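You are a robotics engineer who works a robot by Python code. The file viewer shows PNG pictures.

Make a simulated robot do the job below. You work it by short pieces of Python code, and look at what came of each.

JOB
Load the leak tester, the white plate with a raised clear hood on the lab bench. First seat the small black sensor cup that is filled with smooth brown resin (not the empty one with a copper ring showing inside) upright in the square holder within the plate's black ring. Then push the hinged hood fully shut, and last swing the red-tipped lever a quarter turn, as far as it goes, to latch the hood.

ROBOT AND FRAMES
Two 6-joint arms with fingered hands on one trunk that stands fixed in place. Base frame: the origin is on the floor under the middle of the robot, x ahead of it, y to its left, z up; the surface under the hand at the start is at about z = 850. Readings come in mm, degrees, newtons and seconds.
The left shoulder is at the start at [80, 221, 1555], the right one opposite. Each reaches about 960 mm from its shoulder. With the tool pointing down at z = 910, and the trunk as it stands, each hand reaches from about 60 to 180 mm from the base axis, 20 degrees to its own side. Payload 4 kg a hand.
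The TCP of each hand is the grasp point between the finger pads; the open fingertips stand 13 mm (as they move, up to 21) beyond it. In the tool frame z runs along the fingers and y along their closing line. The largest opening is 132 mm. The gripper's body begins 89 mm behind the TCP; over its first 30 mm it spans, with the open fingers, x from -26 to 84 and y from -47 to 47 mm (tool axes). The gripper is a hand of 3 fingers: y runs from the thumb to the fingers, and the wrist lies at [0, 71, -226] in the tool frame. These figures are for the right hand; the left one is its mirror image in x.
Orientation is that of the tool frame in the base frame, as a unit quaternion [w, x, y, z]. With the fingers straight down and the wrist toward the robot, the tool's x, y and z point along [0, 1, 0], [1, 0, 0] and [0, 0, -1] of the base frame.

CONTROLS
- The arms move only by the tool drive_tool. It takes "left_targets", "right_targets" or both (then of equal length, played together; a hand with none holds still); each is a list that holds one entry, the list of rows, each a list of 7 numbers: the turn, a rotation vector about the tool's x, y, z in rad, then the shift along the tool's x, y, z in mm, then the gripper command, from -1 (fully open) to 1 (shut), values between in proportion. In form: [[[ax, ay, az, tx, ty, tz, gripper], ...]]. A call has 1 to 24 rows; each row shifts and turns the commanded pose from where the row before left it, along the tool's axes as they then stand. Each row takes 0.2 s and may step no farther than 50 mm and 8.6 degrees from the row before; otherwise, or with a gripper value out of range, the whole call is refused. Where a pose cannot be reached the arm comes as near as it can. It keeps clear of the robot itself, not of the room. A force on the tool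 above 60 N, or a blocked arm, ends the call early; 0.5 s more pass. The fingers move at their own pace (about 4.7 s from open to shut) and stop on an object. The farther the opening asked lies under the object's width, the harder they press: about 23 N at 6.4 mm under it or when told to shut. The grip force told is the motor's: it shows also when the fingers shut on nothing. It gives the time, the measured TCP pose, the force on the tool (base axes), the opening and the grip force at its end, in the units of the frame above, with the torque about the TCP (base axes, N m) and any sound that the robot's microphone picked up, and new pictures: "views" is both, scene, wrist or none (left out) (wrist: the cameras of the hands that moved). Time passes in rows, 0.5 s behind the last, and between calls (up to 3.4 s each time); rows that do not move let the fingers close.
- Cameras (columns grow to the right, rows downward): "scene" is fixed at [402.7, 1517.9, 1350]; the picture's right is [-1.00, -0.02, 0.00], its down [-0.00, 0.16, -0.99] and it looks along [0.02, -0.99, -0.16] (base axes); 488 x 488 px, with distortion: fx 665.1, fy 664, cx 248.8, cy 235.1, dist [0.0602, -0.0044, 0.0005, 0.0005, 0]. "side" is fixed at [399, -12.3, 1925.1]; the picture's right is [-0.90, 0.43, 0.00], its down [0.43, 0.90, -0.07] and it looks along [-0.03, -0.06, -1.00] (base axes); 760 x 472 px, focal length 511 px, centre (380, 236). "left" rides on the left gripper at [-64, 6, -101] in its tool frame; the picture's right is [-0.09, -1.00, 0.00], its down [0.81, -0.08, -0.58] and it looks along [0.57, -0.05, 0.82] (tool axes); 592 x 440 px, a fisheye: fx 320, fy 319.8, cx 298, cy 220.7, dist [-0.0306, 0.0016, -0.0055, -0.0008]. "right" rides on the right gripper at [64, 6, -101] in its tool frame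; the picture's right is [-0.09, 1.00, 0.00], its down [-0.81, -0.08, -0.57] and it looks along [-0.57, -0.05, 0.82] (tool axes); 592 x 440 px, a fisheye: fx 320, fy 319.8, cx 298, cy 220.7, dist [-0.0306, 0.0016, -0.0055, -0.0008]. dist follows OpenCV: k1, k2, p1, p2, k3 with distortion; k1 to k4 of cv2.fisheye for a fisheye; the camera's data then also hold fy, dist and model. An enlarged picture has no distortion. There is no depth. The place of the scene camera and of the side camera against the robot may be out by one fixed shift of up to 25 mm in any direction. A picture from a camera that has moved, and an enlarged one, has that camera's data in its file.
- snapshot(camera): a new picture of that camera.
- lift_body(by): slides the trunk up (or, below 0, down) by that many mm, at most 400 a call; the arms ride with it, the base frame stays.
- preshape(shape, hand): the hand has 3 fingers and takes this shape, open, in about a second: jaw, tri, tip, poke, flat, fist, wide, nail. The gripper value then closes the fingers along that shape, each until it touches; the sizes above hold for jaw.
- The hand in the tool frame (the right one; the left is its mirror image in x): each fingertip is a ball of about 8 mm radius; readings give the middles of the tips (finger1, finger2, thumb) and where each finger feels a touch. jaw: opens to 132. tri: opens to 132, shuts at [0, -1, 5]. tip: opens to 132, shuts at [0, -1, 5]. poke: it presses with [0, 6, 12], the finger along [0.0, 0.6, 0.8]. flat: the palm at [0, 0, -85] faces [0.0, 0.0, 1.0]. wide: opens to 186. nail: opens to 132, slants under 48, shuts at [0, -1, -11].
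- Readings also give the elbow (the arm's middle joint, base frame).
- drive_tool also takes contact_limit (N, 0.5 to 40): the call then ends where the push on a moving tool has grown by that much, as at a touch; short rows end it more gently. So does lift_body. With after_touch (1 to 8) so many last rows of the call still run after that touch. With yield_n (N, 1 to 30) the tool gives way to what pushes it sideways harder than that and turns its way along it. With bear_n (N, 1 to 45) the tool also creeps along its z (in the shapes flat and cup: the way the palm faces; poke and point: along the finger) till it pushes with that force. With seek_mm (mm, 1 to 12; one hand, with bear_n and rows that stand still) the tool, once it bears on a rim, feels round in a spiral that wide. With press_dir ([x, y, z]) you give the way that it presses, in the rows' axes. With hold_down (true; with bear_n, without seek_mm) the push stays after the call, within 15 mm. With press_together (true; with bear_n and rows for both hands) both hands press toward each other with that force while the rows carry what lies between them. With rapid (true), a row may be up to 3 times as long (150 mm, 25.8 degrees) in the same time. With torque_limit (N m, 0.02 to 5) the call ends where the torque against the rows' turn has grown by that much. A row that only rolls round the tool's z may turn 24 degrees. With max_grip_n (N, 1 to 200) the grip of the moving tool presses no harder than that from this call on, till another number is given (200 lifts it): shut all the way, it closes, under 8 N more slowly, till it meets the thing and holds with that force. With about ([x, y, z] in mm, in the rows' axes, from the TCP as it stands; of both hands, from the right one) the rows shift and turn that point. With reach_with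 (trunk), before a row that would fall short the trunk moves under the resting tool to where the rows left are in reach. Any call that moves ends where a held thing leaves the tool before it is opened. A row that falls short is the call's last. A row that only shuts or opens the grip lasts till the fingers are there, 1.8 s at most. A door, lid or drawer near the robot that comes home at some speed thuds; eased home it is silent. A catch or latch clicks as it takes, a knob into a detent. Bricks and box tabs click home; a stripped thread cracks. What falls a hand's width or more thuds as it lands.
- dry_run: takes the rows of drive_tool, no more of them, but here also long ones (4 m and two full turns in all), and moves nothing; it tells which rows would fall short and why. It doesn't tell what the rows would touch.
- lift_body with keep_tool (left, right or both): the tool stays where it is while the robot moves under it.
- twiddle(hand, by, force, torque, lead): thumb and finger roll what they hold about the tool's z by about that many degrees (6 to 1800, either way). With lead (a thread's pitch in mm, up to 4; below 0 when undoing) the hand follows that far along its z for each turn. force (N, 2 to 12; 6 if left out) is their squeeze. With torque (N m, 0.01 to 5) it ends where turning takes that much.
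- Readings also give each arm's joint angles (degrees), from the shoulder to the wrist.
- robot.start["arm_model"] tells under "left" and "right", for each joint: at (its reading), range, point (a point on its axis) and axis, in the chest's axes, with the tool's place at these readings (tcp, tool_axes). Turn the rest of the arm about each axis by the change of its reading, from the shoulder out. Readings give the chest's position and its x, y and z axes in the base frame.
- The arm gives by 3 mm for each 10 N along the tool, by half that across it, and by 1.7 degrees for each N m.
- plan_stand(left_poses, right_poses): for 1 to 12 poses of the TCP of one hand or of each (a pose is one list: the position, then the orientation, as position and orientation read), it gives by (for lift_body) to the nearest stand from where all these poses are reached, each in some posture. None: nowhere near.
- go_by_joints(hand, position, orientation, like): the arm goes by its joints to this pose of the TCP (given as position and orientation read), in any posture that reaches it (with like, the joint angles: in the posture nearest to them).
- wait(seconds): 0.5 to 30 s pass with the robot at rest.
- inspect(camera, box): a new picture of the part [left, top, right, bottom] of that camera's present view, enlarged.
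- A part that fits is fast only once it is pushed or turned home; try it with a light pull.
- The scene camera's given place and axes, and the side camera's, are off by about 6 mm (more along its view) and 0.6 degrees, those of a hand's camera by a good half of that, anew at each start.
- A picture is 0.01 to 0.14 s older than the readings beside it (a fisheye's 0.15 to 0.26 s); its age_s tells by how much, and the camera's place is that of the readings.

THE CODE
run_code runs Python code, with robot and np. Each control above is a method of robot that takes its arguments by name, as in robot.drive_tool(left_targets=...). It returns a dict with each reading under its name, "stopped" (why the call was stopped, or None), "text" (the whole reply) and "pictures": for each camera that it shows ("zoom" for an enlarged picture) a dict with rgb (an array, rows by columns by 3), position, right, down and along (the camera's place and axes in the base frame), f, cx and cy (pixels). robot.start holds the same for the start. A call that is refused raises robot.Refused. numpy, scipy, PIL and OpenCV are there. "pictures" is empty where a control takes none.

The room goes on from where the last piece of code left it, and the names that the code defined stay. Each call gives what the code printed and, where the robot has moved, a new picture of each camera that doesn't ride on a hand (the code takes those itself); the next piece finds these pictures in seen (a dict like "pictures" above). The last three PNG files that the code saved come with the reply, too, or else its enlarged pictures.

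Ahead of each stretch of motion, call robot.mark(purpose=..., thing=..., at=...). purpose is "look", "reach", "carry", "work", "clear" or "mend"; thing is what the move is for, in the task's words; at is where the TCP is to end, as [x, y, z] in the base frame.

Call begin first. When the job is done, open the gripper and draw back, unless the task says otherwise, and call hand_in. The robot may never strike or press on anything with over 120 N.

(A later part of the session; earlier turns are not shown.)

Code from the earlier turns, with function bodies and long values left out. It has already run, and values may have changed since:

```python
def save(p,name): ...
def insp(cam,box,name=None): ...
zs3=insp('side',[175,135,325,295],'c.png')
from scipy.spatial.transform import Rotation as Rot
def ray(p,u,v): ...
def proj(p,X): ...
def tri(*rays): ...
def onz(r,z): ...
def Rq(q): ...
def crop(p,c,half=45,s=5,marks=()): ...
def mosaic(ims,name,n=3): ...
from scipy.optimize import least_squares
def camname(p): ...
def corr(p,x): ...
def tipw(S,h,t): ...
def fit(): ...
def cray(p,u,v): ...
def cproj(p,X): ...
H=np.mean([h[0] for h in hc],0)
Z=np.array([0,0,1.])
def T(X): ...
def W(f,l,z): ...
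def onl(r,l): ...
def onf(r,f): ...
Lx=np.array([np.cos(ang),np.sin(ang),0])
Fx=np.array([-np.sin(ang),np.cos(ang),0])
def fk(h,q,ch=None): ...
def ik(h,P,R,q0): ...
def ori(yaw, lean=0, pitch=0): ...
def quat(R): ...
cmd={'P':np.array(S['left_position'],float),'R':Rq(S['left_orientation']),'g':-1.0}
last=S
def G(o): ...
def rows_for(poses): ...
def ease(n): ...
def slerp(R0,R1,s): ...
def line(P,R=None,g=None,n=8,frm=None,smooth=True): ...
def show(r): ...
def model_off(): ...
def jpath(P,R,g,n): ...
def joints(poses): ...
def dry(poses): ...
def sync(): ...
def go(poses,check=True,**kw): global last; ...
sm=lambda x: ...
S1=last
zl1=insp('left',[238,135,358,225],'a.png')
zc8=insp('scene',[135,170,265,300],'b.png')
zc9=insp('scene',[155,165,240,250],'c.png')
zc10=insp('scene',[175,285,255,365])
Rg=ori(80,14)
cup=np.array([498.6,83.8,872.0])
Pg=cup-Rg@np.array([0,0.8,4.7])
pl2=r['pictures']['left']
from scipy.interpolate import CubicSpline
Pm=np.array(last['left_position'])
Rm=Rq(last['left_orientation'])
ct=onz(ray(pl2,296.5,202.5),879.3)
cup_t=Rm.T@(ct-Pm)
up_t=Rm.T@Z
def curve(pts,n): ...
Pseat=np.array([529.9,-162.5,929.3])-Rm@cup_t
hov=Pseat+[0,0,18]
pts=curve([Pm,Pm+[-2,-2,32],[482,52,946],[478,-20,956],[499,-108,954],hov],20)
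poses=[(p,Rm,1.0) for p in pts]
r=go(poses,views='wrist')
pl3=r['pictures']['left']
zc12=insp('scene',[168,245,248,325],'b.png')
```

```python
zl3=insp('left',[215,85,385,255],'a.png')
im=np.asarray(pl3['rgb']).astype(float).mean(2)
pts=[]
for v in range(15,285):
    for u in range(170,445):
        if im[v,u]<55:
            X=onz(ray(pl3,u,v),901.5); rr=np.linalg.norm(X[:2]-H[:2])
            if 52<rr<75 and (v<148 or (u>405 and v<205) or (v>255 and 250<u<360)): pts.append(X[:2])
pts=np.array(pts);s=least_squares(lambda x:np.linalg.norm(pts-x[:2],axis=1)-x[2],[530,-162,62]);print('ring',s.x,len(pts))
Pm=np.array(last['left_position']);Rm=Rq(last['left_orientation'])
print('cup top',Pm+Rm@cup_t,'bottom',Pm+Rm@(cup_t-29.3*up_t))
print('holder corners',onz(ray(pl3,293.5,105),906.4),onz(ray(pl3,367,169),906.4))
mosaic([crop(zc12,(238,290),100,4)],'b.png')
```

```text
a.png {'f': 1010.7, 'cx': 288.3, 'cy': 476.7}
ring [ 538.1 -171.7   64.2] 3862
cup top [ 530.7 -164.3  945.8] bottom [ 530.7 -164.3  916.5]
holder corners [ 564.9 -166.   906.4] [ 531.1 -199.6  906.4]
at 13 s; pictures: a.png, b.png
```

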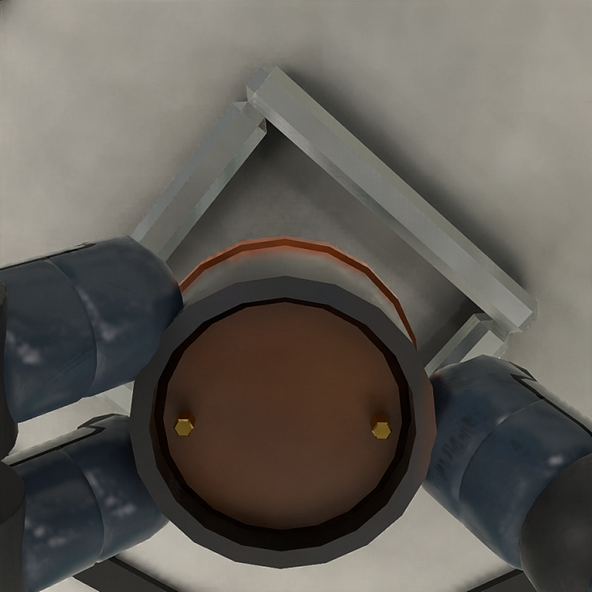

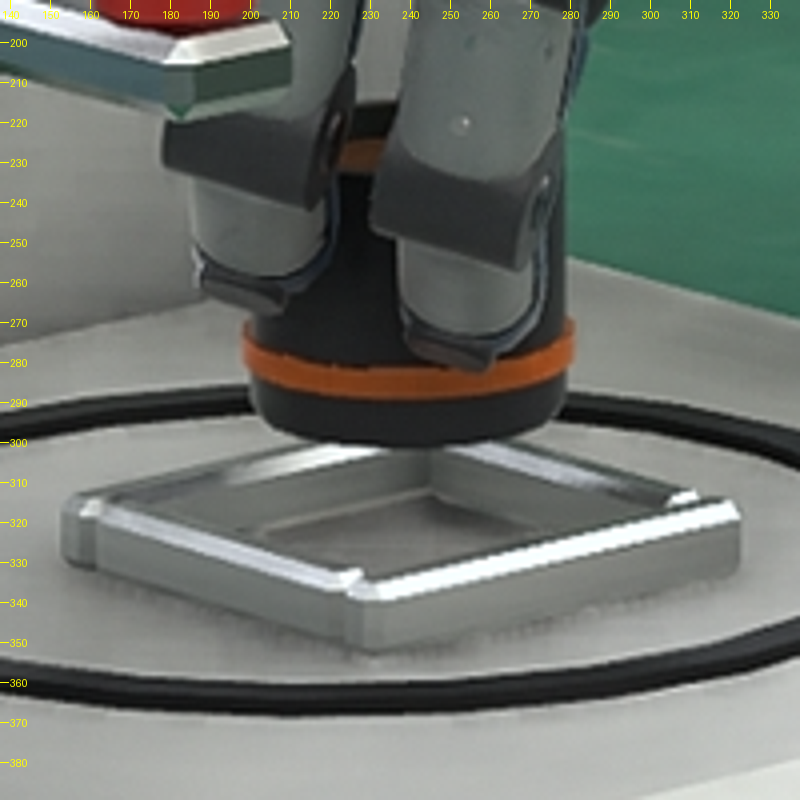

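```python
for z in (905,906.4,908):
    A=onz(ray(zl3,263,112),z);B=onz(ray(zl3,487,313),z);print(z,A,B,np.linalg.norm(A-B),(A+B)/2+Fx*np.linalg.norm(A-B)/2)
    A=onz(ray(zl3,266,82),z);B=onz(ray(zl3,521,312),z);print('   bar',A,B,np.linalg.norm(A-B),(A+B)/2+Fx*23)
print('cup top',onz(ray(zl3,283.5,422),945.8),'orange',onz(ray(zl3,285,237),926.5))
```

```text
905 [ 562.4 -164.3  905. ] [ 530.5 -196.   905. ] 45.01643855066872 [ 530.4 -164.4  905. ]
   bar [ 566.4 -165.1  905. ] [ 530.2 -201.3  905. ] 51.1766257410522 [ 531.9 -167.   905. ]
906.4 [ 562.4 -164.3  906.4] [ 530.8 -195.7  906.4] 44.606932287049894 [ 530.7 -164.4  906.4]
   bar [ 566.3 -165.1  906.4] [ 530.5 -200.9  906.4] 50.71108138733237 [ 532.  -166.9  906.4]
908 [ 562.5 -164.3  908. ] [ 531.2 -195.4  908. ] 44.13892512862843 [ 531.1 -164.4  908. ]
   bar [ 566.3 -165.1  908. ] [ 530.9 -200.6  908. ] 50.17903069736694 [ 532.2 -166.7  908. ]
cup top [ 528.9 -163.7  945.8] orange [ 547.6 -165.8  926.5]
at 13 s; pictures: none, as the robot has not moved
```

```python
sync();P=cmd['P'];R=cmd['R']
poses=[(P+np.array([1.4,-2.3,0])*min(1,(i+1)/2)+[0,0,-dz],R,1.0) for i,dz in enumerate([2,5,8,11,13,15,16.5,18,19.5,21])]
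robot.mark(purpose='carry',thing='sensor cup filled with brown resin, into the square holder',at=[float(v) for v in P+[1.4,-2.3,-16.5]])
r=go(poses,views='wrist',contact_limit=3)
pl4=r['pictures']['left'];zl4=insp('left',[205,95,395,285],'a.png')
zc13=insp('scene',[168,245,248,325]);mosaic([crop(zc13,(238,300),100,4)],'b.png')
```

```text
every row is in reach
left fingertips at the last pose, as now bent (base frame): [[545.0, -146.0, 922.0], [522.0, -143.0, 916.0], [526.0, -187.0, 920.0]]
err [2.2 0.6 3.6] [0. 0. 0.]
stopped stopped in row 10 (left hand): the force on the tool changed by as much as was asked; the commanded pose now lies on the row's line, as far along as the tool got
time_s 15.9
left_position [530.4, -165.2, 927.3]
left_contact_force [-0.4, -0.3, 0.5]
left_wrist_torque [0.03, 0.0, -0.02]
left_opening 26.3
left_gripper_force 10.2
left_fingertips [[-12.3, 20.6, 4.8], [10.9, 20.6, 5.4], [-0.4, -21.6, 4.0]]
left_joint angles [-37.1, 21.1, 0.0, 63.3, 34.9, -57.9, 100.1]
   left_touch: [[-8.7, 16.3, 4.7], [7.9, 16.7, 6.1], [0.0, -14.6, 3.8]]
   left joints allow a turn about the tool's z of: [90.0, -50.0]
   chest position: [5.0, -2.3, 1555.8]
   stopped in row 10 (left hand): the force on the tool changed by as much as was asked; the commanded pose now lies on the row's line, as far along as the tool got
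a.png {'f': 906.9, 'cx': 289.1, 'cy': 396.3}
None {'f': 4057.1, 'cx': 492.7, 'cy': -60.7}
at 16 s; pictures: scene, side, a.png, b.png
```

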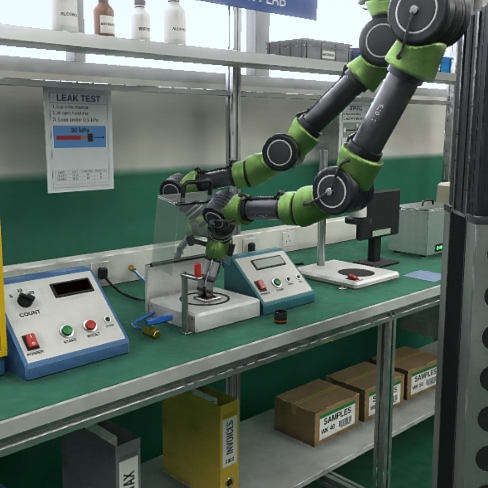

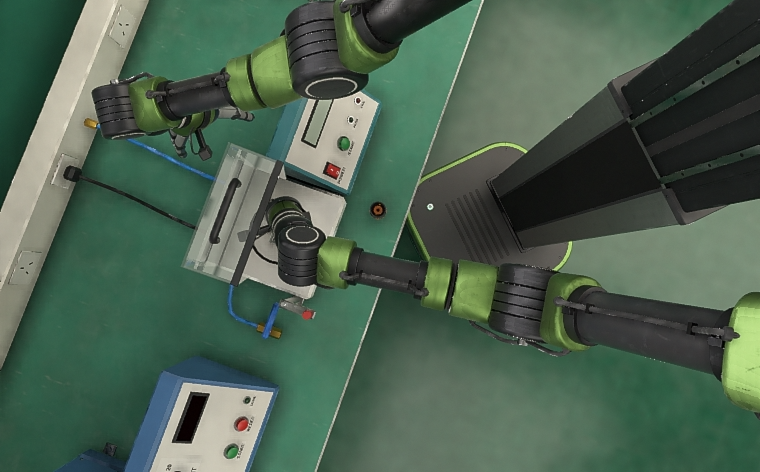

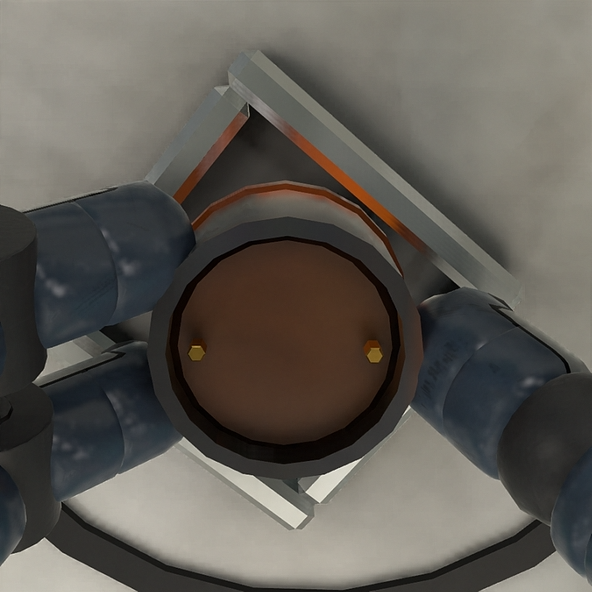

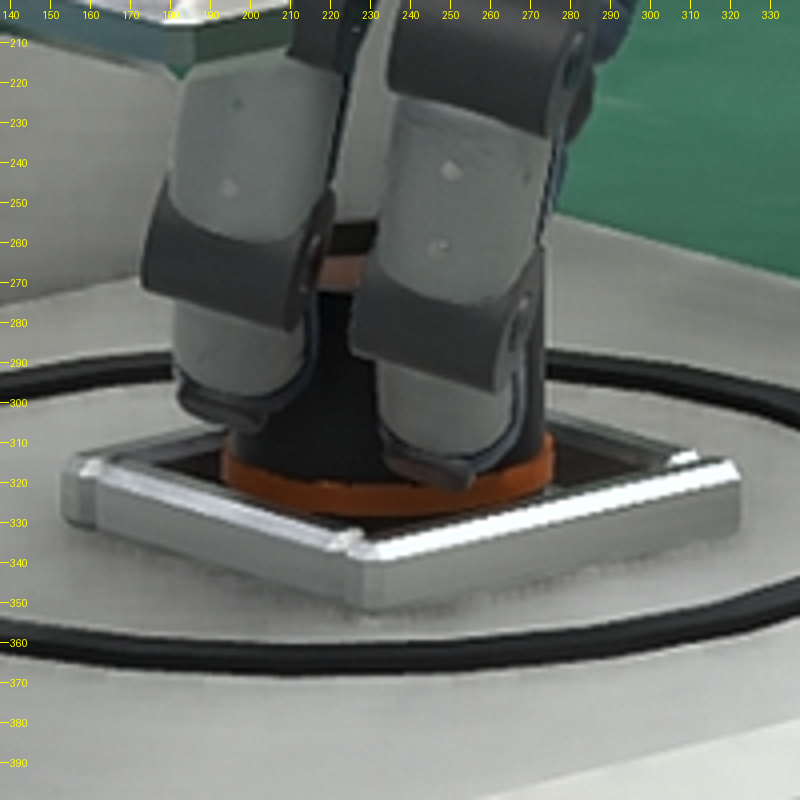

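```python
HF,HZ=-105.4,990.0; rb=np.hypot(72.9,216.2); a0=np.degrees(np.arctan2(216.2,72.9))
def bar(d,l=0): a=np.radians(a0-d); return W(HF+rb*np.cos(a),l,HZ+rb*np.sin(a))
qn=np.array(last['left_joint angles'])
def trace(seq,q):
    P,R=cmd['P'],cmd['R']
    for p,r in seq:
        for s in np.linspace(0,1,7)[1:]: q,c=ik('left',P+s*(p-P),slerp(R,r,s),q)
        P,R=p,r;_,_,pts,_=fk('left',q);print('  ',T(p),q,round(c,1),'elbow',pts[3],'wrist',pts[5])
    return q
for yaw,lean,p0,p1 in [(-44.5,0,50,50),(-44.5,0,60,60),(-44.5,0,55,45),(135.5,0,-10,-40),(135.5,-20,-10,-40),(135.5,-30,-10,-35),(135.5,20,-10,-40)]:
    print(yaw,lean,p0,p1)
    def o(p): return ori(yaw,0,-p)@Rot.from_euler('y',-lean,degrees=True).as_matrix()
    print('   z in T',np.round([o(p1)[:,2]@Fx,o(p1)[:,2]@Lx,o(p1)[2,2]],2).tolist())
    trace([(bar(d),o(p0+(p1-p0)*d/80)) for d in (0,27,54,80)],qn)
for yaw in (0,20,45,90,135):
    print('lever',yaw);trace([(W(111,122,1020),ori(yaw)),(W(60,71,1020),ori(yaw))],qn)
```

```text
-44.5 0 50 50
   z in T [0.77, -0.0, -0.64]
   [ -32.5   -0.  1206.2] [ -41.9   71.5    0.    12.1   -8.1 -149.    -7.7] 7041.5 elbow [ 353.3  -25.6 1472.9] wrist [ 603.  -249.8 1397. ]
   [  57.7    0.  1149.5] [ -41.4   64.     0.    12.1   -8.4 -152.    -7.9] 2381.2 elbow [ 344.9  -14.1 1425.9] wrist [ 586.9 -227.8 1307.1]
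   [ 112.4    0.  1058.1] [ -41.1   55.9    0.    12.1   -7.2 -145.2   -6.4] 1830.5 elbow [ 329.6    1.7 1377.3] wrist [ 557.7 -197.6 1214.1]
   [120.2  -0.  955.8] [ -41.1   49.9    0.    12.1   -5.8 -132.    -4.8] 4201.2 elbow [ 314.1   15.4 1343.4] wrist [ 528.1 -171.3 1149.1]
-44.5 0 60 60
   z in T [0.87, -0.0, -0.5]
   [ -32.5   -0.  1206.2] [ -42.2   70.5    0.    12.1  -10.7 -153.8  -10. ] 10255.0 elbow [ 351.2  -25.8 1467. ] wrist [ 599.  -250.2 1385.7]
   [  57.7    0.  1149.5] [ -41.6   63.     0.    12.1  -10.9 -156.6  -10. ] 4337.8 elbow [ 342.3  -13.5 1419.7] wrist [ 581.9 -226.6 1295.1]
   [ 112.4    0.  1058.1] [ -41.3   55.1    0.    12.1   -8.6 -149.5   -7.5] 3663.0 elbow [ 327.     2.4 1372.9] wrist [ 552.7 -196.2 1205.7]
   [120.2  -0.  955.8] [ -41.3   49.5    0.    12.1   -6.7 -136.1   -5.4] 6946.3 elbow [ 312.4   15.5 1341.4] wrist [ 524.7 -171.2 1145.3]
-44.5 0 55 45
   z in T [0.71, -0.0, -0.71]
   [ -32.5   -0.  1206.2] [ -42.    71.     0.    12.1   -9.3 -151.4   -8.7] 8584.3 elbow [ 352.3  -25.7 1470.1] wrist [ 601.1 -250.  1391.6]
   [  57.7    0.  1149.5] [ -41.5   63.9    0.    12.1   -8.8 -152.7   -8.2] 2663.1 elbow [ 344.5  -14.  1425. ] wrist [ 586.2 -227.6 1305.3]
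   [ 112.4    0.  1058.1] [ -41.1   56.     0.    12.1   -7.  -144.5   -6.2] 1571.7 elbow [ 330.     1.6 1378. ] wrist [ 558.4 -197.7 1215.4]
   [120.2  -0.  955.8] [ -41.    50.     0.    12.1   -5.4 -129.9   -4.6] 3080.0 elbow [ 314.9   15.5 1344.2] wrist [ 529.5 -171.2 1150.6]
135.5 0 -10 -40
   z in T [0.64, 0.0, -0.77]
   [ -32.5   -0.  1206.2] [-40.4  41.7   0.   78.4   2.1 -90.2 176.4] 0.0 elbow [ 291.5   40.  1301.6] wrist [ 531.3 -163.9 1440.6]
   [  57.7    0.  1149.5] [-40.   31.1   0.   87.6   1.6 -98.9 176. ] 0.0 elbow [ 253.    74.6 1254.7] wrist [ 496.7 -129.9 1385.7]
   [ 112.4    0.  1058.1] [-39.9  24.8   0.   81.1   0.8 -96.1 175.5] 0.0 elbow [ 226.9   97.1 1231.7] wrist [ 487.2 -120.5 1288.6]
   [120.2  -0.  955.8] [-40.1  31.3   0.   51.4   0.  -82.7 175.6] 0.0 elbow [ 253.4   73.6 1255.4] wrist [ 508.9 -141.9 1174. ]
135.5 -20 -10 -40
   z in T [0.6, -0.34, -0.72]
   [ -32.5   -0.  1206.2] [-33.   42.2   0.   75.2  21.  -89.  182.3] 0.0 elbow [ 314.4   67.7 1303.6] wrist [ 583.7 -107.2 1427.3]
   [  57.7    0.  1149.5] [-31.9  31.4   0.   84.9  19.7 -97.8 183.6] 0.0 elbow [ 272.9   99.6 1255.8] wrist [ 547.5  -71.5 1372.9]
   [ 112.4    0.  1058.1] [-31.6  25.3   0.   78.3  17.5 -95.5 181.6] 0.0 elbow [ 245.6  118.  1233.5] wrist [ 536.4  -60.7 1276.9]
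   [120.2  -0.  955.8] [-32.2  32.6   0.   47.4  15.4 -81.9 178.2] 0.0 elbow [ 277.5   95.3 1260.5] wrist [ 556.8  -80.7 1163.6]
135.5 -30 -10 -35
   z in T [0.5, -0.5, -0.71]
   [ -32.5   -0.  1206.2] [-29.6  42.1   0.   72.5  30.3 -87.3 184.5] 0.0 elbow [ 322.6   81.9 1303.2] wrist [ 606.6  -79.7 1410.9]
   [  57.7    0.  1149.5] [-28.   30.2   0.   84.1  28.9 -95.3 186.3] 0.0 elbow [ 275.1  116.  1251.1] wrist [ 564.   -37.8 1357.3]
   [ 112.4    0.  1058.1] [-27.3  23.4   0.   79.2  26.6 -92.7 183.3] 0.0 elbow [ 242.8  135.9 1227. ] wrist [ 546.8  -20.9 1264.4]
   [120.2  -0.  955.8] [-27.9  28.7   0.   52.6  24.5 -80.3 178. ] 0.0 elbow [ 268.3  120.  1245.5] wrist [ 561.8  -35.7 1156.4]
135.5 20 -10 -40
   z in T [0.6, 0.34, -0.72]
   [ -32.5   -0.  1206.2] [-47.8  40.4   0.   78.5 -16.9 -88.  170.4] 0.0 elbow [ 262.3   18.3 1295.3] wrist [ 475.6 -217.2 1427.2]
   [  57.7    0.  1149.5] [-48.2  29.6   0.   87.9 -16.6 -96.5 168.4] 0.0 elbow [ 225.3   57.5 1248.8] wrist [ 439.3 -181.6 1372.9]
   [ 112.4    0.  1058.1] [-48.3  23.3   0.   81.4 -15.9 -94.1 169.5] 0.0 elbow [ 201.7   83.3 1226.8] wrist [ 428.2 -170.8 1276.9]
   [120.2  -0.  955.8] [-48.1  29.7   0.   52.2 -15.4 -81.4 172.9] 0.0 elbow [ 226.    57.1 1249.3] wrist [ 448.6 -190.8 1163.6]
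lever 0
   [ 111.  122. 1020.] [ -22.4   31.1    0.    63.7   19.  -131.    30.3] 0.0 elbow [ 289.   133.6 1254.9] wrist [ 606.9    2.4 1245.7]
   [  60.   71. 1020.] [ -28.8   37.9    0.    52.2   22.  -124.3   35.6] 0.0 elbow [ 307.8   94.8 1283.4] wrist [ 607.6  -69.7 1245.7]
lever 20
   [ 111.  122. 1020.] [ -20.3   28.7    0.    67.6   30.5 -124.9   51.6] 0.0 elbow [ 280.   146.  1245.6] wrist [ 602.7   26.6 1245.7]
   [  60.   71. 1020.] [ -26.9   34.5    0.    58.    32.2 -118.2   55.8] 0.0 elbow [ 297.1  109.8 1268.7] wrist [ 603.3  -45.5 1245.7]
lever 45
   [ 111.  122. 1020.] [ -18.3   24.5    0.    74.4   38.9 -113.8   74.7] 0.0 elbow [ 259.9  160.4 1230.5] wrist [ 586.2   52.4 1245.6]
   [  60.   71. 1020.] [ -25.3   29.4    0.    66.6   39.3 -107.2   78.5] 0.0 elbow [ 275.8  127.3 1247.9] wrist [ 586.8  -19.7 1245.6]
lever 90
   [ 111.  122. 1020.] [-17.8  15.7   0.   87.4  37.7 -88.9 112. ] 0.0 elbow [ 210.9  177.8 1205.4] wrist [ 536.2   73.1 1245.6]
   [  60.   71. 1020.] [-25.6  20.    0.   81.1  35.8 -82.9 116.9] 0.0 elbow [ 227.6  149.1 1216.8] wrist [ 536.8    1.  1245.6]
lever 135
   [ 111.  122. 1020.] [-22.4   9.6   0.   95.6  15.4 -68.2 156.5] 0.0 elbow [ 171.9  182.  1192.7] wrist [ 486.2   52.4 1245.6]
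   [  60.   71. 1020.] [-30.5  14.6   0.   88.9  10.3 -64.8 164.4] 0.0 elbow [ 192.7  153.5 1202.8] wrist [ 486.8  -19.8 1245.6]
at 16 s; pictures: none, as the robot has not moved
```

```python
for yaw,lean,p0,p1 in [(-44.5,0,50,50),(-44.5,0,60,60),(-44.5,0,70,70),(135.5,0,-10,-40),(135.5,20,-10,-40),(135.5,25,0,-35),(125,15,-10,-40),(120,0,-10,-40),(120,0,0,-35)]:
    print(yaw,lean,p0,p1)
    def o(p): return ori(yaw,0,p)@Rot.from_euler('y',-lean,degrees=True).as_matrix()
    print('   z in T',np.round([o(p1)[:,2]@Fx,o(p1)[:,2]@Lx,o(p1)[2,2]],2).tolist())
    trace([(bar(d),o(p0+(p1-p0)*d/80)) for d in (0,27,54,80)],qn)
```

```text
-44.5 0 50 50
   z in T [-0.77, 0.0, -0.64]
   [ -32.5   -0.  1206.2] [ -39.6   25.8    0.   100.3    1.  -116.1   -4.5] 0.0 elbow [ 231.8   94.4 1235. ] wrist [ 462.2  -95.9 1405.4]
   [  57.7    0.  1149.5] [ -38.5    9.6    0.   113.8    1.1 -113.4   -5.5] 0.0 elbow [ 157.8  158.  1192.7] wrist [ 397.9  -32.7 1348.7]
   [ 112.4    0.  1058.1] [-37.5  -3.2   0.  112.6   1.2 -99.5  -6.7] 0.0 elbow [  93.1  209.8 1179.6] wrist [ 358.9    5.6 1257.3]
   [120.2  -0.  955.8] [-37.4  -5.6   0.   97.9   1.2 -82.4  -7.2] 0.0 elbow [  80.5  219.4 1179.3] wrist [ 353.3   11.1 1154.9]
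-44.5 0 60 60
   z in T [-0.87, 0.0, -0.5]
   [ -32.5   -0.  1206.2] [ -39.2   19.6    0.   105.3    1.9 -105.    -4.5] 0.0 elbow [ 204.8  118.  1215.6] wrist [ 438.9  -73.  1380.2]
   [  57.7    0.  1149.5] [ -37.9    3.3    0.   117.     2.3 -100.4   -5.8] 0.0 elbow [ 126.6  183.5 1184. ] wrist [ 374.6   -9.8 1323.6]
   [ 112.4    0.  1058.1] [-36.8  -8.9   0.  114.    2.6 -85.3  -7.4] 0.0 elbow [  63.3  232.3 1179.8] wrist [ 335.6   28.5 1232.1]
   [120.2  -0.  955.8] [-36.6 -10.1   0.   98.    2.9 -68.1  -8.5] 0.0 elbow [  56.9  237.  1180.3] wrist [ 330.    34.  1129.8]
-44.5 0 70 70
   z in T [-0.94, 0.0, -0.34]
   [ -32.5   -0.  1206.2] [-38.9  13.7   0.  108.3   2.8 -92.1  -4.8] 0.0 elbow [ 177.6  141.1 1200.8] wrist [ 419.1  -53.6 1349.8]
   [  57.7    0.  1149.5] [-37.4  -2.5   0.  118.1   3.6 -85.8  -6.4] 0.0 elbow [  96.7  207.  1179.9] wrist [ 354.7    9.7 1293.1]
   [ 112.4    0.  1058.1] [-36.1 -13.6   0.  113.1   4.5 -69.8  -8.8] 0.0 elbow [  38.1  250.3 1182.8] wrist [ 315.8   48.  1201.7]
   [120.2  -0.  955.8] [-35.8 -13.3   0.   95.7   5.4 -52.8 -10.8] 0.0 elbow [  39.6  249.  1182.5] wrist [ 310.2   53.4 1099.3]
135.5 0 -10 -40
   z in T [-0.64, -0.0, -0.77]
   [ -32.5   -0.  1206.2] [-39.7  29.    0.   96.8   3.8 -76.  176. ] 0.0 elbow [ 245.2   82.5 1246.7] wrist [ 475.4 -109.  1416.1]
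   [  57.7    0.  1149.5] [-38.2   6.4   0.  115.6   6.2 -62.2 174. ] 0.0 elbow [ 142.4  170.7 1187.8] wrist [ 386.   -21.1 1337. ]
   [ 112.4    0.  1058.1] [-36.4 -11.4   0.  113.8  14.  -33.1 165.5] 0.0 elbow [  49.9  242.  1181.1] wrist [ 325.1   38.8 1217.3]
   [120.2  -0.  955.8] [-35.5 -14.3   0.   93.7  93.1  -8.9  85.3] 0.0 elbow [  34.2  252.5 1183.4] wrist [ 302.1   61.3 1083.2]
135.5 20 -10 -40
   z in T [-0.6, 0.34, -0.72]
   [ -32.5   -0.  1206.2] [-48.3  28.3   0.   95.5 -19.  -73.7 174.8] 0.0 elbow [ 220.1   62.4 1243.9] wrist [ 423.  -165.6 1402.7]
   [  57.7    0.  1149.5] [-49.5   6.1   0.  113.6 -22.6 -60.6 180.9] 0.0 elbow [ 130.3  160.7 1187.4] wrist [ 335.3  -79.4 1324.2]
   [ 112.4    0.  1058.1] [-50.8 -10.7   0.  111.2 -38.6 -35.5 201.9] 0.0 elbow [  59.3  245.1 1180.7] wrist [ 275.9  -21.  1205.6]
   [120.2  -0.  955.8] [-51.5 -12.7   0.   90.5 -98.8 -22.4 267.4] 0.0 elbow [  51.4  255.7 1182. ] wrist [ 254.3    0.3 1072.7]
135.5 25 0 -35
   z in T [-0.52, 0.42, -0.74]
   [ -32.5   -0.  1206.2] [-49.9  34.    0.   87.1 -22.9 -80.6 171.6] 0.0 elbow [ 234.8   35.5 1266.4] wrist [ 435.8 -203.7 1410.6]
   [  57.7    0.  1149.5] [-51.6  11.1   0.  109.2 -26.4 -69.5 177.7] 0.0 elbow [ 147.5  134.4 1195.4] wrist [ 342.7 -112.1 1335.2]
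   [ 112.4    0.  1058.1] [-53.5  -7.    0.  109.6 -39.9 -45.3 197.8] 0.0 elbow [  75.1  226.3 1179.3] wrist [ 278.3  -48.8 1217. ]
   [120.2  -0.  955.8] [-54.6 -10.6   0.   90.4 -84.6 -28.9 249.5] 0.0 elbow [  61.5  245.6 1180.6] wrist [ 252.4  -23.4 1082.7]
125 15 -10 -40
   z in T [-0.66, 0.14, -0.74]
   [ -32.5   -0.  1206.2] [-43.9  27.2   0.   98.4  -2.9 -73.8 164.1] 0.0 elbow [ 227.6   77.5 1240.1] wrist [ 443.6 -130.7 1408.5]
   [  57.7    0.  1149.5] [-42.8   4.8   0.  116.2  -0.8 -59.4 164.8] 0.0 elbow [ 130.7  172.8 1185.7] wrist [ 359.8  -39.7 1329.8]
   [ 112.4    0.  1058.1] [-41.3 -12.5   0.  113.7   3.1 -29.6 163.2] 0.0 elbow [  46.5  249.2 1181.9] wrist [ 303.9   22.8 1210.7]
   [120.2  -0.  955.8] [-40.1 -14.8   0.   93.1 130.6  -4.4  37.3] 0.0 elbow [  34.6  258.  1183.9] wrist [ 284.9   47.4 1077.3]
120 0 -10 -40
   z in T [-0.62, -0.17, -0.77]
   [ -32.5   -0.  1206.2] [-36.6  30.    0.   95.2  18.1 -78.2 160.6] 0.0 elbow [ 256.6   88.7 1250.3] wrist [ 498.6  -91.  1416.1]
   [  57.7    0.  1149.5] [-32.8   8.    0.  113.6  25.6 -66.7 154.9] 0.0 elbow [ 155.2  171.3 1190.1] wrist [ 416.7    2.7 1337. ]
   [ 112.4    0.  1058.1] [-28.3  -9.    0.  111.6  44.4 -44.9 133.5] 0.0 elbow [  61.3  229.9 1179.8] wrist [ 362.3   67.6 1217.3]
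   [120.2  -0.  955.8] [-25.4 -11.4   0.   91.2  87.2 -34.1  86.6] 0.0 elbow [  46.6  235.7 1181. ] wrist [ 344.5   94.2 1083.2]
120 0 0 -35
   z in T [-0.55, -0.15, -0.82]
   [ -32.5   -0.  1206.2] [-38.1  35.9   0.   87.6  13.9 -85.7 161.9] 0.0 elbow [ 276.9   65.1 1274.8] wrist [ 517.7 -124.  1431.8]
   [  57.7    0.  1149.5] [-34.6  12.8   0.  110.6  20.4 -75.5 158.3] 0.0 elbow [ 178.9  151.7 1199. ] wrist [ 431.   -22.1 1355.9]
   [ 112.4    0.  1058.1] [-30.1  -6.    0.  111.9  34.9 -51.3 142.1] 0.0 elbow [  78.5  220.7 1179.3] wrist [ 372.1   50.7 1236.4]
   [120.2  -0.  955.8] [-26.7 -10.6   0.   93.4  73.7 -33.6  99.7] 0.0 elbow [  51.6  234.1 1180.6] wrist [ 350.5   84.  1100. ]
at 16 s; pictures: none, as the robot has not moved
```

```python
def hoodpts(d):
    a=np.radians(80.7-d);u=np.array([np.cos(a),np.sin(a)]);w=np.array([np.sin(a),-np.cos(a)]);out=[]
    def add(s,t,l): p=np.array([HF,HZ])+s*u+t*w; out.append(W(p[0],l,p[1]))
    for l in np.linspace(-100,100,41):
        for s in np.linspace(0,186,20): add(s,-2,l)
        for t in np.linspace(0,88,23): add(186 if t<76 else 189,t,l)
    for l in(-100,100):
        for s in np.linspace(0,186,32):
            for t in np.linspace(0,88,12): add(s,t,l)
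    return np.array(out)
leverpts=np.array([W(111,122,z) for z in range(995,1031,5)]+[W(f,122,996) for f in range(60,116,5)]+[W(60.5,122,z) for z in range(850,1000,10)])
cuppts=np.array([[531.5+17.5*np.cos(a),-165+17.5*np.sin(a),z] for a in np.linspace(0,6.28,30) for z in(912,920,929)])
def spheres(P,R,o):
    y=o/2+8
    L=[((0,0,-120),50),((0,25,-165),42),((0,50,-200),40),((0,71,-226),58),((-70,6,-105),22),((-55,30,-120),15),((45,0,-125),25),((12,57,-47),12),((-12,57,-47),12),((0,-57,-47),12),((12,y,5),9),((-12,y,5),9),((0,-y-1,4),9),((0,-y-11,-12),10),((12,y+10,-11),10),((-12,y+10,-11),10)]
    return [(P+R@np.array(c,float),r) for c,r in L]
def clear(P,R,o,pts): 
    v=[(np.linalg.norm(pts-c,axis=1).min()-r) for c,r in spheres(P,R,o)];return round(min(v),1),int(np.argmin(v))
def tt(R):
    z=R[:,2];ax=np.cross(-Z,z);n=np.linalg.norm(ax);tv=ax/n*np.arctan2(n,-z[2]) if n>1e-9 else np.zeros(3)
    y=(Rot.from_rotvec(-tv).as_matrix()@R)[:,1];return tv,np.degrees(np.arctan2(y[1],y[0]))
def ttR(tv,yaw): return Rot.from_rotvec(tv).as_matrix()@ori(yaw)
Rh=ori(-44.5,0,60)
Ph=bar(0)+4*Rh[:,2]
preh=Ph-42*Rh[:,2]
sync();P=cmd['P'];R=cmd['R'];tv0,y0=tt(R);tv1,y1=tt(Rh)
# part 1: let go and draw out
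out1=W(55,0,990)
p1=[(P,R,G(46))]+[(p,ttR(tv0+(tv1-tv0)*0.15*sm((i-2)/6),y0+(y1-y0)*0.08*sm((i-2)/6)),G(46)) for i,p in enumerate(curve([P,P+[-5,1,24],W(25,-3,970),out1],9))]
tva,ya=tt(p1[-1][1]);n=24
def trap(n,a=0.25):
    t=(np.arange(n)+.5)/n;v=np.minimum(1,np.minimum(t,1-t)/a);return np.cumsum(v)/v.sum()
pts=curve([out1,W(85,0,1070),W(82,0,1160),W(48,0,1220),preh],n)
p2=[(p,ttR(tva+(tv1-tva)*(1-(1-s)**1.5),ya+(y1-ya)*s),G(30)) for p,s in zip(pts,trap(n))]
hp=hoodpts(0);q,dp,dR=model_off()
for (p,r,g),row in zip(p1+p2,rows_for(p1+p2)):
    q,c=ik('left',p-dp,r@dR.T,q);o=(1-g)*66
    print(T(p),q,'hood',clear(p,r,o,hp),'lever',clear(p,r,o,leverpts),'cup',clear(p,r,o,cuppts),round(np.degrees(np.linalg.norm(row[:3])),1),round(np.linalg.norm(row[3:6])))
print(clear(Ph,Rh,30,hp),clear(Ph,Rh,24,hp))
```

```text
[ -2.3  -1.6 927.3] [-37.1  21.1   0.   63.3  34.9 -57.9 100.1] hood (np.float64(14.9), 3) lever (np.float64(70.7), 8) cup (np.float64(6.2), 10) 0.0 0
[ -2.1  -2.1 930.6] [-37.2  20.9   0.   64.1  34.7 -58.4 100.6] hood (np.float64(14.3), 3) lever (np.float64(71.0), 8) cup (np.float64(5.9), 11) 0.0 3
[ -1.5  -3.3 939.2] [-37.3  20.5   0.   66.2  34.  -59.7 101.8] hood (np.float64(14.0), 3) lever (np.float64(71.9), 8) cup (np.float64(6.2), 10) 0.0 9
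[  1.5  -4.4 950.4] [-37.4  19.6   0.   69.4  33.3 -61.6 103.3] hood (np.float64(17.3), 3) lever (np.float64(71.8), 8) cup (np.float64(12.9), 10) 0.0 12
[ 10.5  -4.3 960.6] [-37.1  17.7   0.   73.9  33.1 -63.9 103.6] hood (np.float64(20.9), 1) lever (np.float64(70.0), 8) cup (np.float64(21.5), 12) 0.9 14
[ 23.6  -3.1 969.2] [-36.4  15.    0.   78.9  33.9 -66.3 102. ] hood (np.float64(29.8), 1) lever (np.float64(68.0), 8) cup (np.float64(29.8), 12) 2.2 16
[ 36.   -1.9 977. ] [-35.7  12.4   0.   83.3  35.1 -68.5  99.4] hood (np.float64(39.7), 0) lever (np.float64(68.0), 8) cup (np.float64(39.4), 12) 2.9 15
[ 45.9  -0.9 983.6] [-34.9  10.3   0.   86.8  36.3 -70.3  96.6] hood (np.float64(35.7), 4) lever (np.float64(68.7), 8) cup (np.float64(48.7), 12) 2.9 12
[ 52.5  -0.2 988.3] [-34.4   8.9   0.   89.1  37.2 -71.5  94.4] hood (np.float64(32.4), 4) lever (np.float64(65.6), 8) cup (np.float64(55.7), 12) 2.2 8
[ 55.   0. 990.] [-34.2   8.4   0.   89.9  37.5 -71.9  93.5] hood (np.float64(31.6), 4) lever (np.float64(64.4), 8) cup (np.float64(58.4), 12) 0.9 3
[ 55.6  -0.  991.4] [-34.1   8.2   0.   90.3  37.7 -72.3  93. ] hood (np.float64(30.5), 4) lever (np.float64(64.3), 8) cup (np.float64(59.5), 12) 0.6 2
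[ 57.5   0.  995.3] [-33.8   7.8   0.   91.3  38.2 -73.3  91.4] hood (np.float64(27.8), 4) lever (np.float64(64.1), 8) cup (np.float64(64.1), 12) 1.7 4
[  60.4   -0.  1001.6] [-33.4   7.2   0.   93.   38.9 -75.   88.7] hood (np.float64(24.3), 4) lever (np.float64(64.3), 8) cup (np.float64(71.3), 12) 2.9 7
[  64.2   -0.  1010.1] [-32.9   6.3   0.   95.1  39.8 -77.4  85.1] hood (np.float64(22.0), 4) lever (np.float64(65.3), 7) cup (np.float64(81.0), 12) 4.1 9
[  68.6    0.  1020.4] [-32.2   5.4   0.   97.5  40.6 -80.2  80.5] hood (np.float64(23.1), 4) lever (np.float64(65.9), 7) cup (np.float64(92.6), 12) 5.2 11
[  73.5    0.  1032.5] [-31.6   4.4   0.  100.2  41.3 -83.6  75. ] hood (np.float64(29.7), 4) lever (np.float64(69.0), 7) cup (np.float64(105.7), 12) 6.3 13
[  78.4    0.  1046. ] [-31.    3.5   0.  103.1  41.4 -87.1  69.3] hood (np.float64(40.9), 4) lever (np.float64(75.6), 7) cup (np.float64(120.0), 12) 6.8 14
[  82.8    0.  1060.8] [-30.5   2.8   0.  106.   41.1 -90.7  63.8] hood (np.float64(54.8), 4) lever (np.float64(85.7), 7) cup (np.float64(134.8), 12) 6.8 15
[  86.3   -0.  1076.7] [-30.2   2.4   0.  108.9  40.4 -94.2  58.6] hood (np.float64(69.8), 4) lever (np.float64(94.7), 14) cup (np.float64(150.0), 12) 6.8 16
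[  88.3   -0.  1093.6] [-30.1   2.3   0.  111.6  39.2 -97.6  53.6] hood (np.float64(70.1), 15) lever (np.float64(105.5), 14) cup (np.float64(165.2), 12) 6.7 17
[  88.7   -0.  1111.3] [ -30.2    2.6    0.   114.1   37.7 -100.9   48.8] hood (np.float64(60.5), 15) lever (np.float64(117.3), 10) cup (np.float64(180.3), 12) 6.7 18
[  87.4   -0.  1129.6] [ -30.4    3.2    0.   116.4   35.8 -104.    44.1] hood (np.float64(50.6), 11) lever (np.float64(131.6), 10) cup (np.float64(195.3), 12) 6.7 18
[  84.5    0.  1148.3] [ -30.9    4.3    0.   118.3   33.6 -107.    39.4] hood (np.float64(44.0), 11) lever (np.float64(148.3), 10) cup (np.float64(210.4), 12) 6.6 19
[  80.1    0.  1167.3] [ -31.5    5.6    0.   120.    30.9 -109.8   34.7] hood (np.float64(43.9), 11) lever (np.float64(166.7), 10) cup (np.float64(225.4), 12) 6.6 19
[  74.2    0.  1185.6] [ -32.3    7.2    0.   121.2   27.9 -112.3   29.8] hood (np.float64(49.8), 11) lever (np.float64(185.8), 10) cup (np.float64(239.7), 12) 6.5 19
[  66.5    0.  1201.4] [ -33.2    9.     0.   121.8   24.5 -114.2   24.6] hood (np.float64(54.8), 10) lever (np.float64(197.3), 12) cup (np.float64(251.7), 12) 6.5 18
[  57.1    0.  1213.4] [ -34.2   10.6    0.   121.6   20.5 -115.3   19. ] hood (np.float64(53.1), 12) lever (np.float64(205.6), 13) cup (np.float64(260.2), 12) 6.5 15
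[  46.2    0.  1220.9] [ -35.3   12.     0.   120.9   16.2 -115.3   13. ] hood (np.float64(48.1), 12) lever (np.float64(209.3), 13) cup (np.float64(264.7), 12) 6.4 13
[  34.6    0.  1224.4] [ -36.4   13.3    0.   119.5   12.  -114.5    7.5] hood (np.float64(42.0), 12) lever (np.float64(206.7), 9) cup (np.float64(266.0), 12) 5.9 12
[  23.5    0.  1225.6] [ -37.3   14.4    0.   117.9    8.5 -113.4    3.1] hood (np.float64(36.6), 12) lever (np.float64(204.1), 9) cup (np.float64(265.7), 12) 4.8 11
[  14.     0.  1225.7] [ -38.1   15.3    0.   116.4    5.7 -112.4   -0.2] hood (np.float64(33.2), 12) lever (np.float64(202.2), 9) cup (np.float64(264.9), 13) 3.7 10
[   6.6   -0.  1225.5] [ -38.6   16.     0.   115.2    3.7 -111.6   -2.6] hood (np.float64(31.4), 12) lever (np.float64(201.2), 9) cup (np.float64(263.8), 13) 2.6 7
[   2.    -0.  1225.3] [ -38.9   16.5    0.   114.3    2.5 -111.1   -3.9] hood (np.float64(30.4), 12) lever (np.float64(200.8), 9) cup (np.float64(263.2), 13) 1.6 5
[   0.4    0.  1225.2] [ -39.    16.7    0.   114.     2.1 -110.9   -4.4] hood (np.float64(30.1), 12) lever (np.float64(200.8), 9) cup (np.float64(263.1), 13) 0.5 2
(np.float64(6.6), 12) (np.float64(8.8), 12)
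at 16 s; pictures: none, as the robot has not moved
```

```python
Rh=ori(-44.5,0,61);Ph=bar(0)+4*Rh[:,2];preh=Ph-42*Rh[:,2];tv1,y1=tt(Rh)
out1=W(70,0,990)
p1=[(P,R,G(46))]+[(p,ttR(tv0+(tv1-tv0)*0.15*sm((i-2)/6),y0+(y1-y0)*0.08*sm((i-2)/6)),G(46)) for i,p in enumerate(curve([P,P+[-6,1,24],W(28,-3,969),out1],9))]
robot.mark(purpose='clear',thing='sensor cup seated in the square holder',at=[float(v) for v in out1])
r=go(p1,views='wrist')
pl5=r['pictures']['left'];save(pl5,'a.png')
zc14=insp('scene',[168,245,248,325],'b.png')
```

```text
every row is in reach
left fingertips at the last pose, as now bent (base frame): [[498.0, -98.0, 989.0], [477.0, -91.0, 981.0], [472.0, -135.0, 987.0]]
err [-0.  -0.8  0.6] [ 0.   0.1 -0.1]
stopped None
time_s 19.2
left_position [480.0, -114.2, 990.6]
left_contact_force [-0.4, 1.0, 0.4]
left_wrist_torque [0.01, -0.02, -0.01]
left_opening 44.7
left_gripper_force 0.1
left_fingertips [[-12.0, 30.7, 6.4], [12.4, 30.9, 6.2], [0.1, -32.1, 3.7]]
left_joint angles [-33.9, 6.1, 0.0, 92.8, 37.6, -72.4, 93.6]
   left joints allow a turn about the tool's z of: [80.0, -60.0]
   chest position: [3.8, -1.6, 1555.0]
b.png {'f': 4057.1, 'cx': 492.7, 'cy': -60.7}
at 19 s; pictures: scene, side, a.png, b.png
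```

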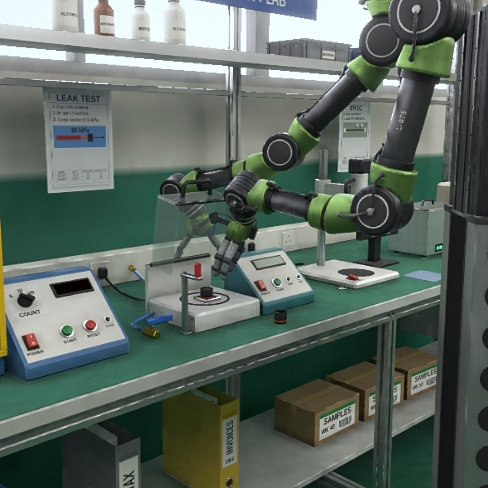

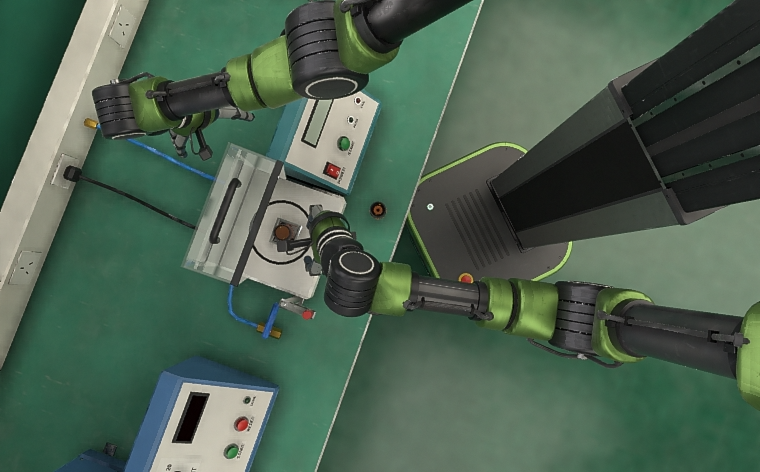

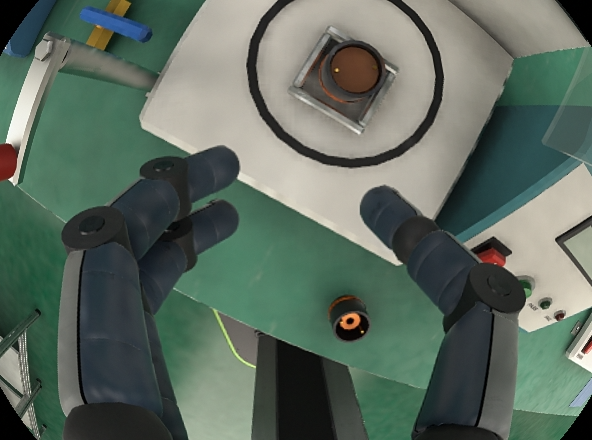

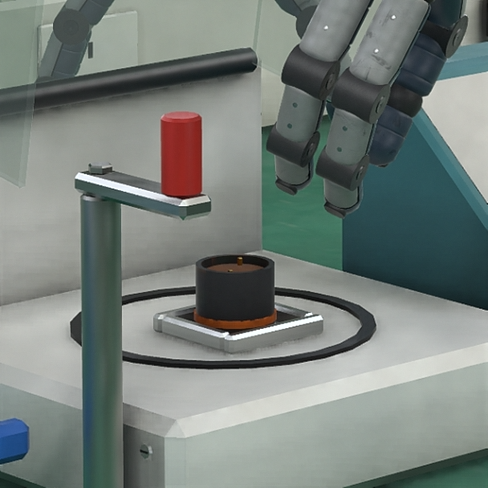

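```python
tva,ya=tt(cmd['R']);n=22
pts=curve([cmd['P'],W(96,0,1070),W(86,0,1155),W(47,0,1213),preh],n)
p2=[(p,ttR(tva+(tv1-tva)*(1-(1-s)**1.8),ya+(y1-ya)*s),G(28)) for p,s in zip(pts,trap(n))]
q,dp,dR=model_off();mc=[];q5=[]
for p,r_,g in p2:
    q,c=ik('left',p-dp,r_@dR.T,q);mc.append(clear(p,r_,30,hp)[0]);q5.append(q[5])
print(min(mc),min(q5),max(np.degrees(np.linalg.norm(x[:3])) for x in rows_for(p2)))
assert min(mc)>20
robot.mark(purpose='reach',thing='handle of the hinged hood',at=[float(v) for v in Ph])
r=go(p2,views='wrist')
pl6=r['pictures']['left'];save(pl6,'a.png')
zc15=insp('scene',[155,145,255,245],'b.png')
print([proj(pl6,bar(0,l)) for l in(-35,0,35)])
```

```text
29.4 -111.53203231904494 7.6955777864015875
every row is in reach
left fingertips at the last pose, as now bent (base frame): [[535.0, -185.0, 1249.0], [552.0, -168.0, 1249.0], [520.0, -154.0, 1195.0]]
err [ 0.3 -0.9 -0.7] [ 0.1  0.  -0. ]
stopped None
time_s 24.3
left_position [529.7, -162.8, 1223.9]
left_contact_force [0.1, -0.4, 0.3]
left_wrist_torque [0.0, 0.03, 0.0]
left_opening 27.9
left_gripper_force 0.1
left_fingertips [[-12.1, 21.8, 5.0], [11.8, 22.3, 4.1], [0.5, -22.3, 4.4]]
left_joint angles [-39.0, 15.9, 0.0, 114.3, 2.0, -109.3, -4.4]
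   left joints allow a turn about the tool's z of: [160.0, -170.0]
   chest position: [4.0, -1.9, 1555.0]
b.png {'f': 3241.7, 'cx': 457.0, 'cy': 439.5}
[array([303.5,  94.7]), array([296.3, 165.7]), array([290.5, 224.9])]
at 24 s; pictures: scene, side, a.png, b.png
```

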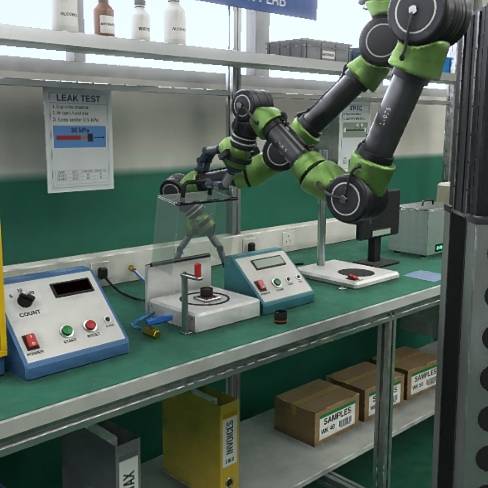

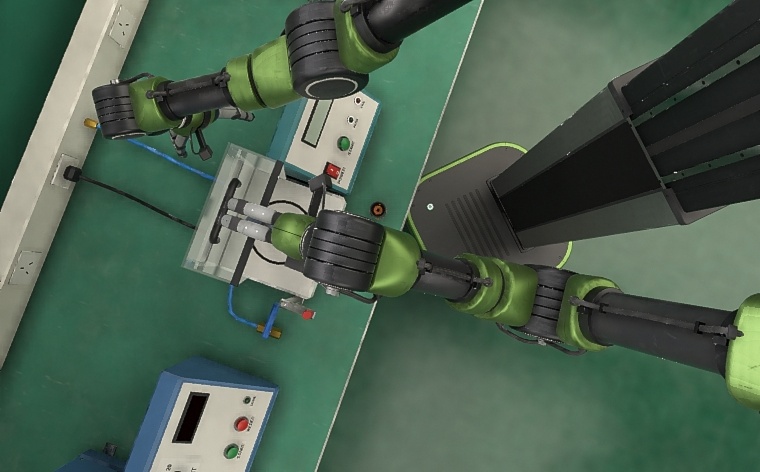

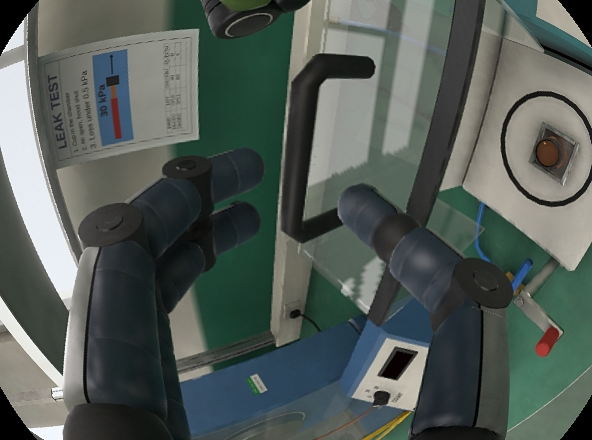

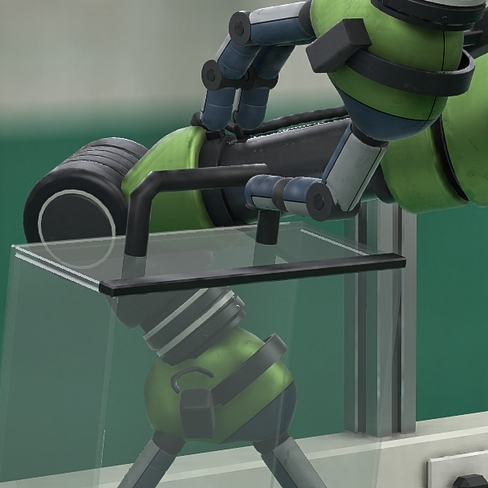

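```python
Pm=np.array(last['left_position']);Rm=Rq(last['left_orientation'])
kn=onl(cray(zc15,320,201),10);knt=Rm.T@(kn-Pm);print('knuckle',T(kn),knt)
Rh=ori(-44.5,0,55);Ph=bar(0)+4*Rh[:,2]
print('knuckle at grasp',T(Ph+Rh@knt))
assert T(Ph+Rh@knt)[2]>1179
robot.mark(purpose='reach',thing='handle of the hinged hood',at=[float(v) for v in Ph])
poses=line(Ph,Rh,G(28),n=7)+[(Ph,Rh,G(28))]+[(Ph,Rh,1.0)]*2
r=go(poses,views='wrist',max_grip_n=10)
pl7=r['pictures']['left'];save(pl7,'a.png')
zc16=insp('scene',[155,145,255,245],'b.png')
```

```text
knuckle [  64.5   10.  1201.3] [ 10.5 -51.1 -45.4]
knuckle at grasp [  30.7   10.5 1188. ]
every row is in reach
left fingertips at the last pose, as now bent (base frame): [[558.0, -208.0, 1219.0], [575.0, -191.0, 1219.0], [547.0, -181.0, 1183.0]]
err [ 1.4 -1.8 -1.2] [ 0.  -0.  -0.1]
stopped None
time_s 27.6
left_position [556.9, -189.3, 1202.7]
left_contact_force [2.8, -2.5, -0.6]
left_wrist_torque [0.0, -0.01, 0.02]
left_opening 3.4
left_gripper_force 10.3
left_fingertips [[-12.5, 8.3, 5.1], [12.0, 9.2, 3.6], [-0.1, -8.4, 2.9]]
left_joint angles [-39.7, 22.7, 0.0, 102.9, 1.5, -110.5, -4.1]
   left_mean force: [0.61, -0.66, 0.02]
   left_touch: [[-11.7, 4.8, -1.1], [12.1, 4.9, 0.0], [0.6, -2.6, -0.6]]
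   left joints allow a turn about the tool's z of: [160.0, -170.0]
   chest position: [4.5, -2.8, 1554.9]
b.png {'f': 3241.7, 'cx': 457.0, 'cy': 439.5}
at 28 s; pictures: scene, side, a.png, b.png
```

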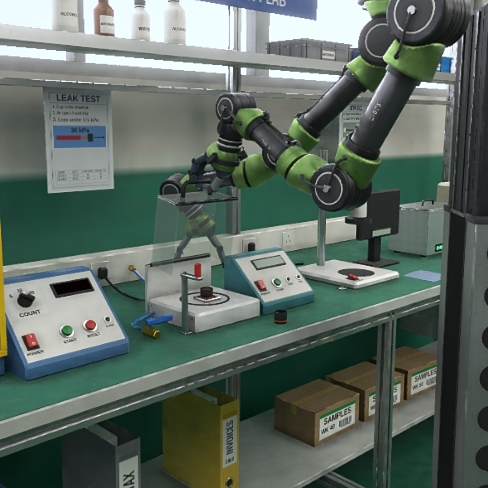

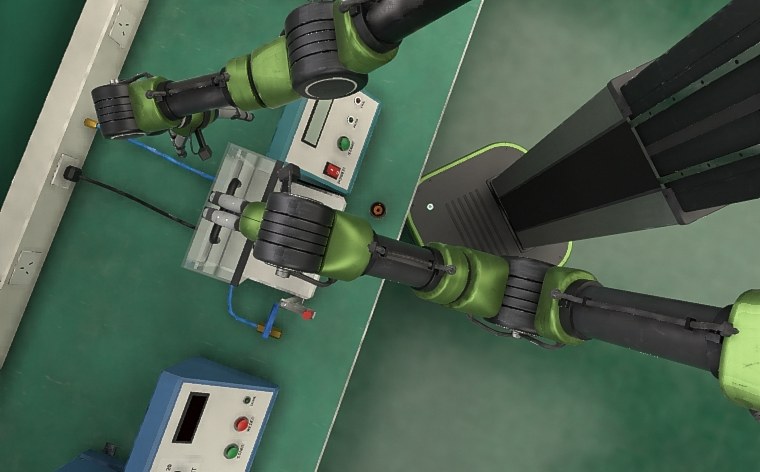

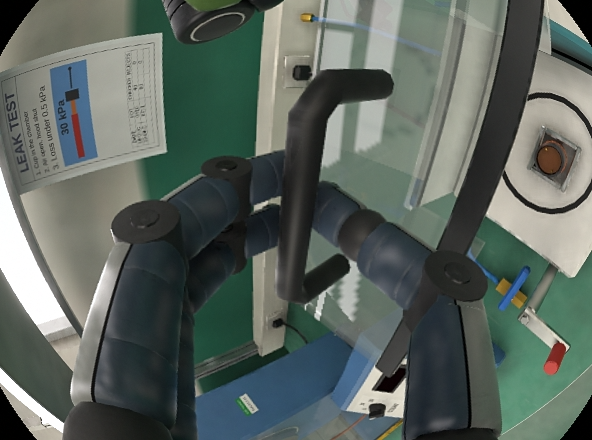

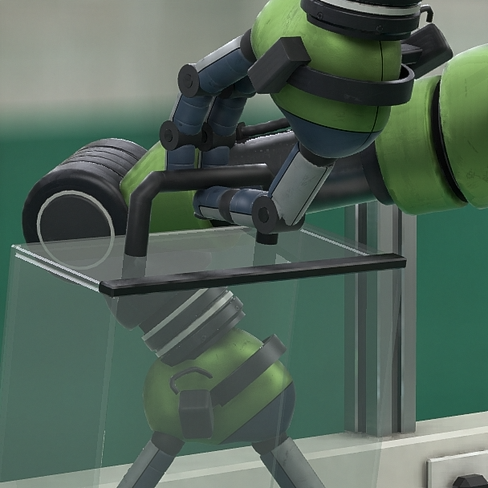

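```python
off=5.0*Rh[:,2]
ds=73*trap(22,0.25)
poses=[(bar(d)+off,Rh,1.0) for d in ds]
print(min(clear(p,r_,4,leverpts)[0] for p,r_,g in poses),min(clear(bar(d)+off,Rh,4,hoodpts(d))[0] for d in list(ds)+[81]))
robot.mark(purpose='work',thing='hinged hood, push it fully shut',at=[float(v) for v in bar(80.7)+off])
r=go(poses,views='wrist')
pl8=r['pictures']['left'];save(pl8,'a.png')
zc17=insp('scene',[140,225,270,355],'b.png')
```

```text
100.1 16.0
every row is in reach
left fingertips at the last pose, as now bent (base frame): [[442.0, -94.0, 985.0], [459.0, -77.0, 986.0], [443.0, -78.0, 973.0]]
err [ 2.3 -3.   0.9] [-0.2 -0.1 -0.2]
stopped None
time_s 32.5
left_position [447.7, -82.3, 981.5]
left_contact_force [5.9, -4.4, 1.1]
left_wrist_torque [0.02, 0.0, 0.01]
left_opening 0.8
left_gripper_force 9.6
left_fingertips [[-12.1, 6.4, 5.0], [12.5, 6.6, 3.8], [0.4, -3.8, 1.3]]
left_joint angles [-37.4, -8.1, 0.0, 103.1, 2.0, -79.8, -7.1]
   left_touch: [[-10.8, 7.3, -3.9], [11.5, 6.9, -3.8], [-1.5, 0.2, -3.5]]
   left joints allow a turn about the tool's z of: [150.0, -180.0]
   chest position: [4.7, -2.6, 1555.2]
b.png {'f': 2497.9, 'cx': 408.1, 'cy': 37.9}
at 33 s; pictures: scene, side, a.png, b.png
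```

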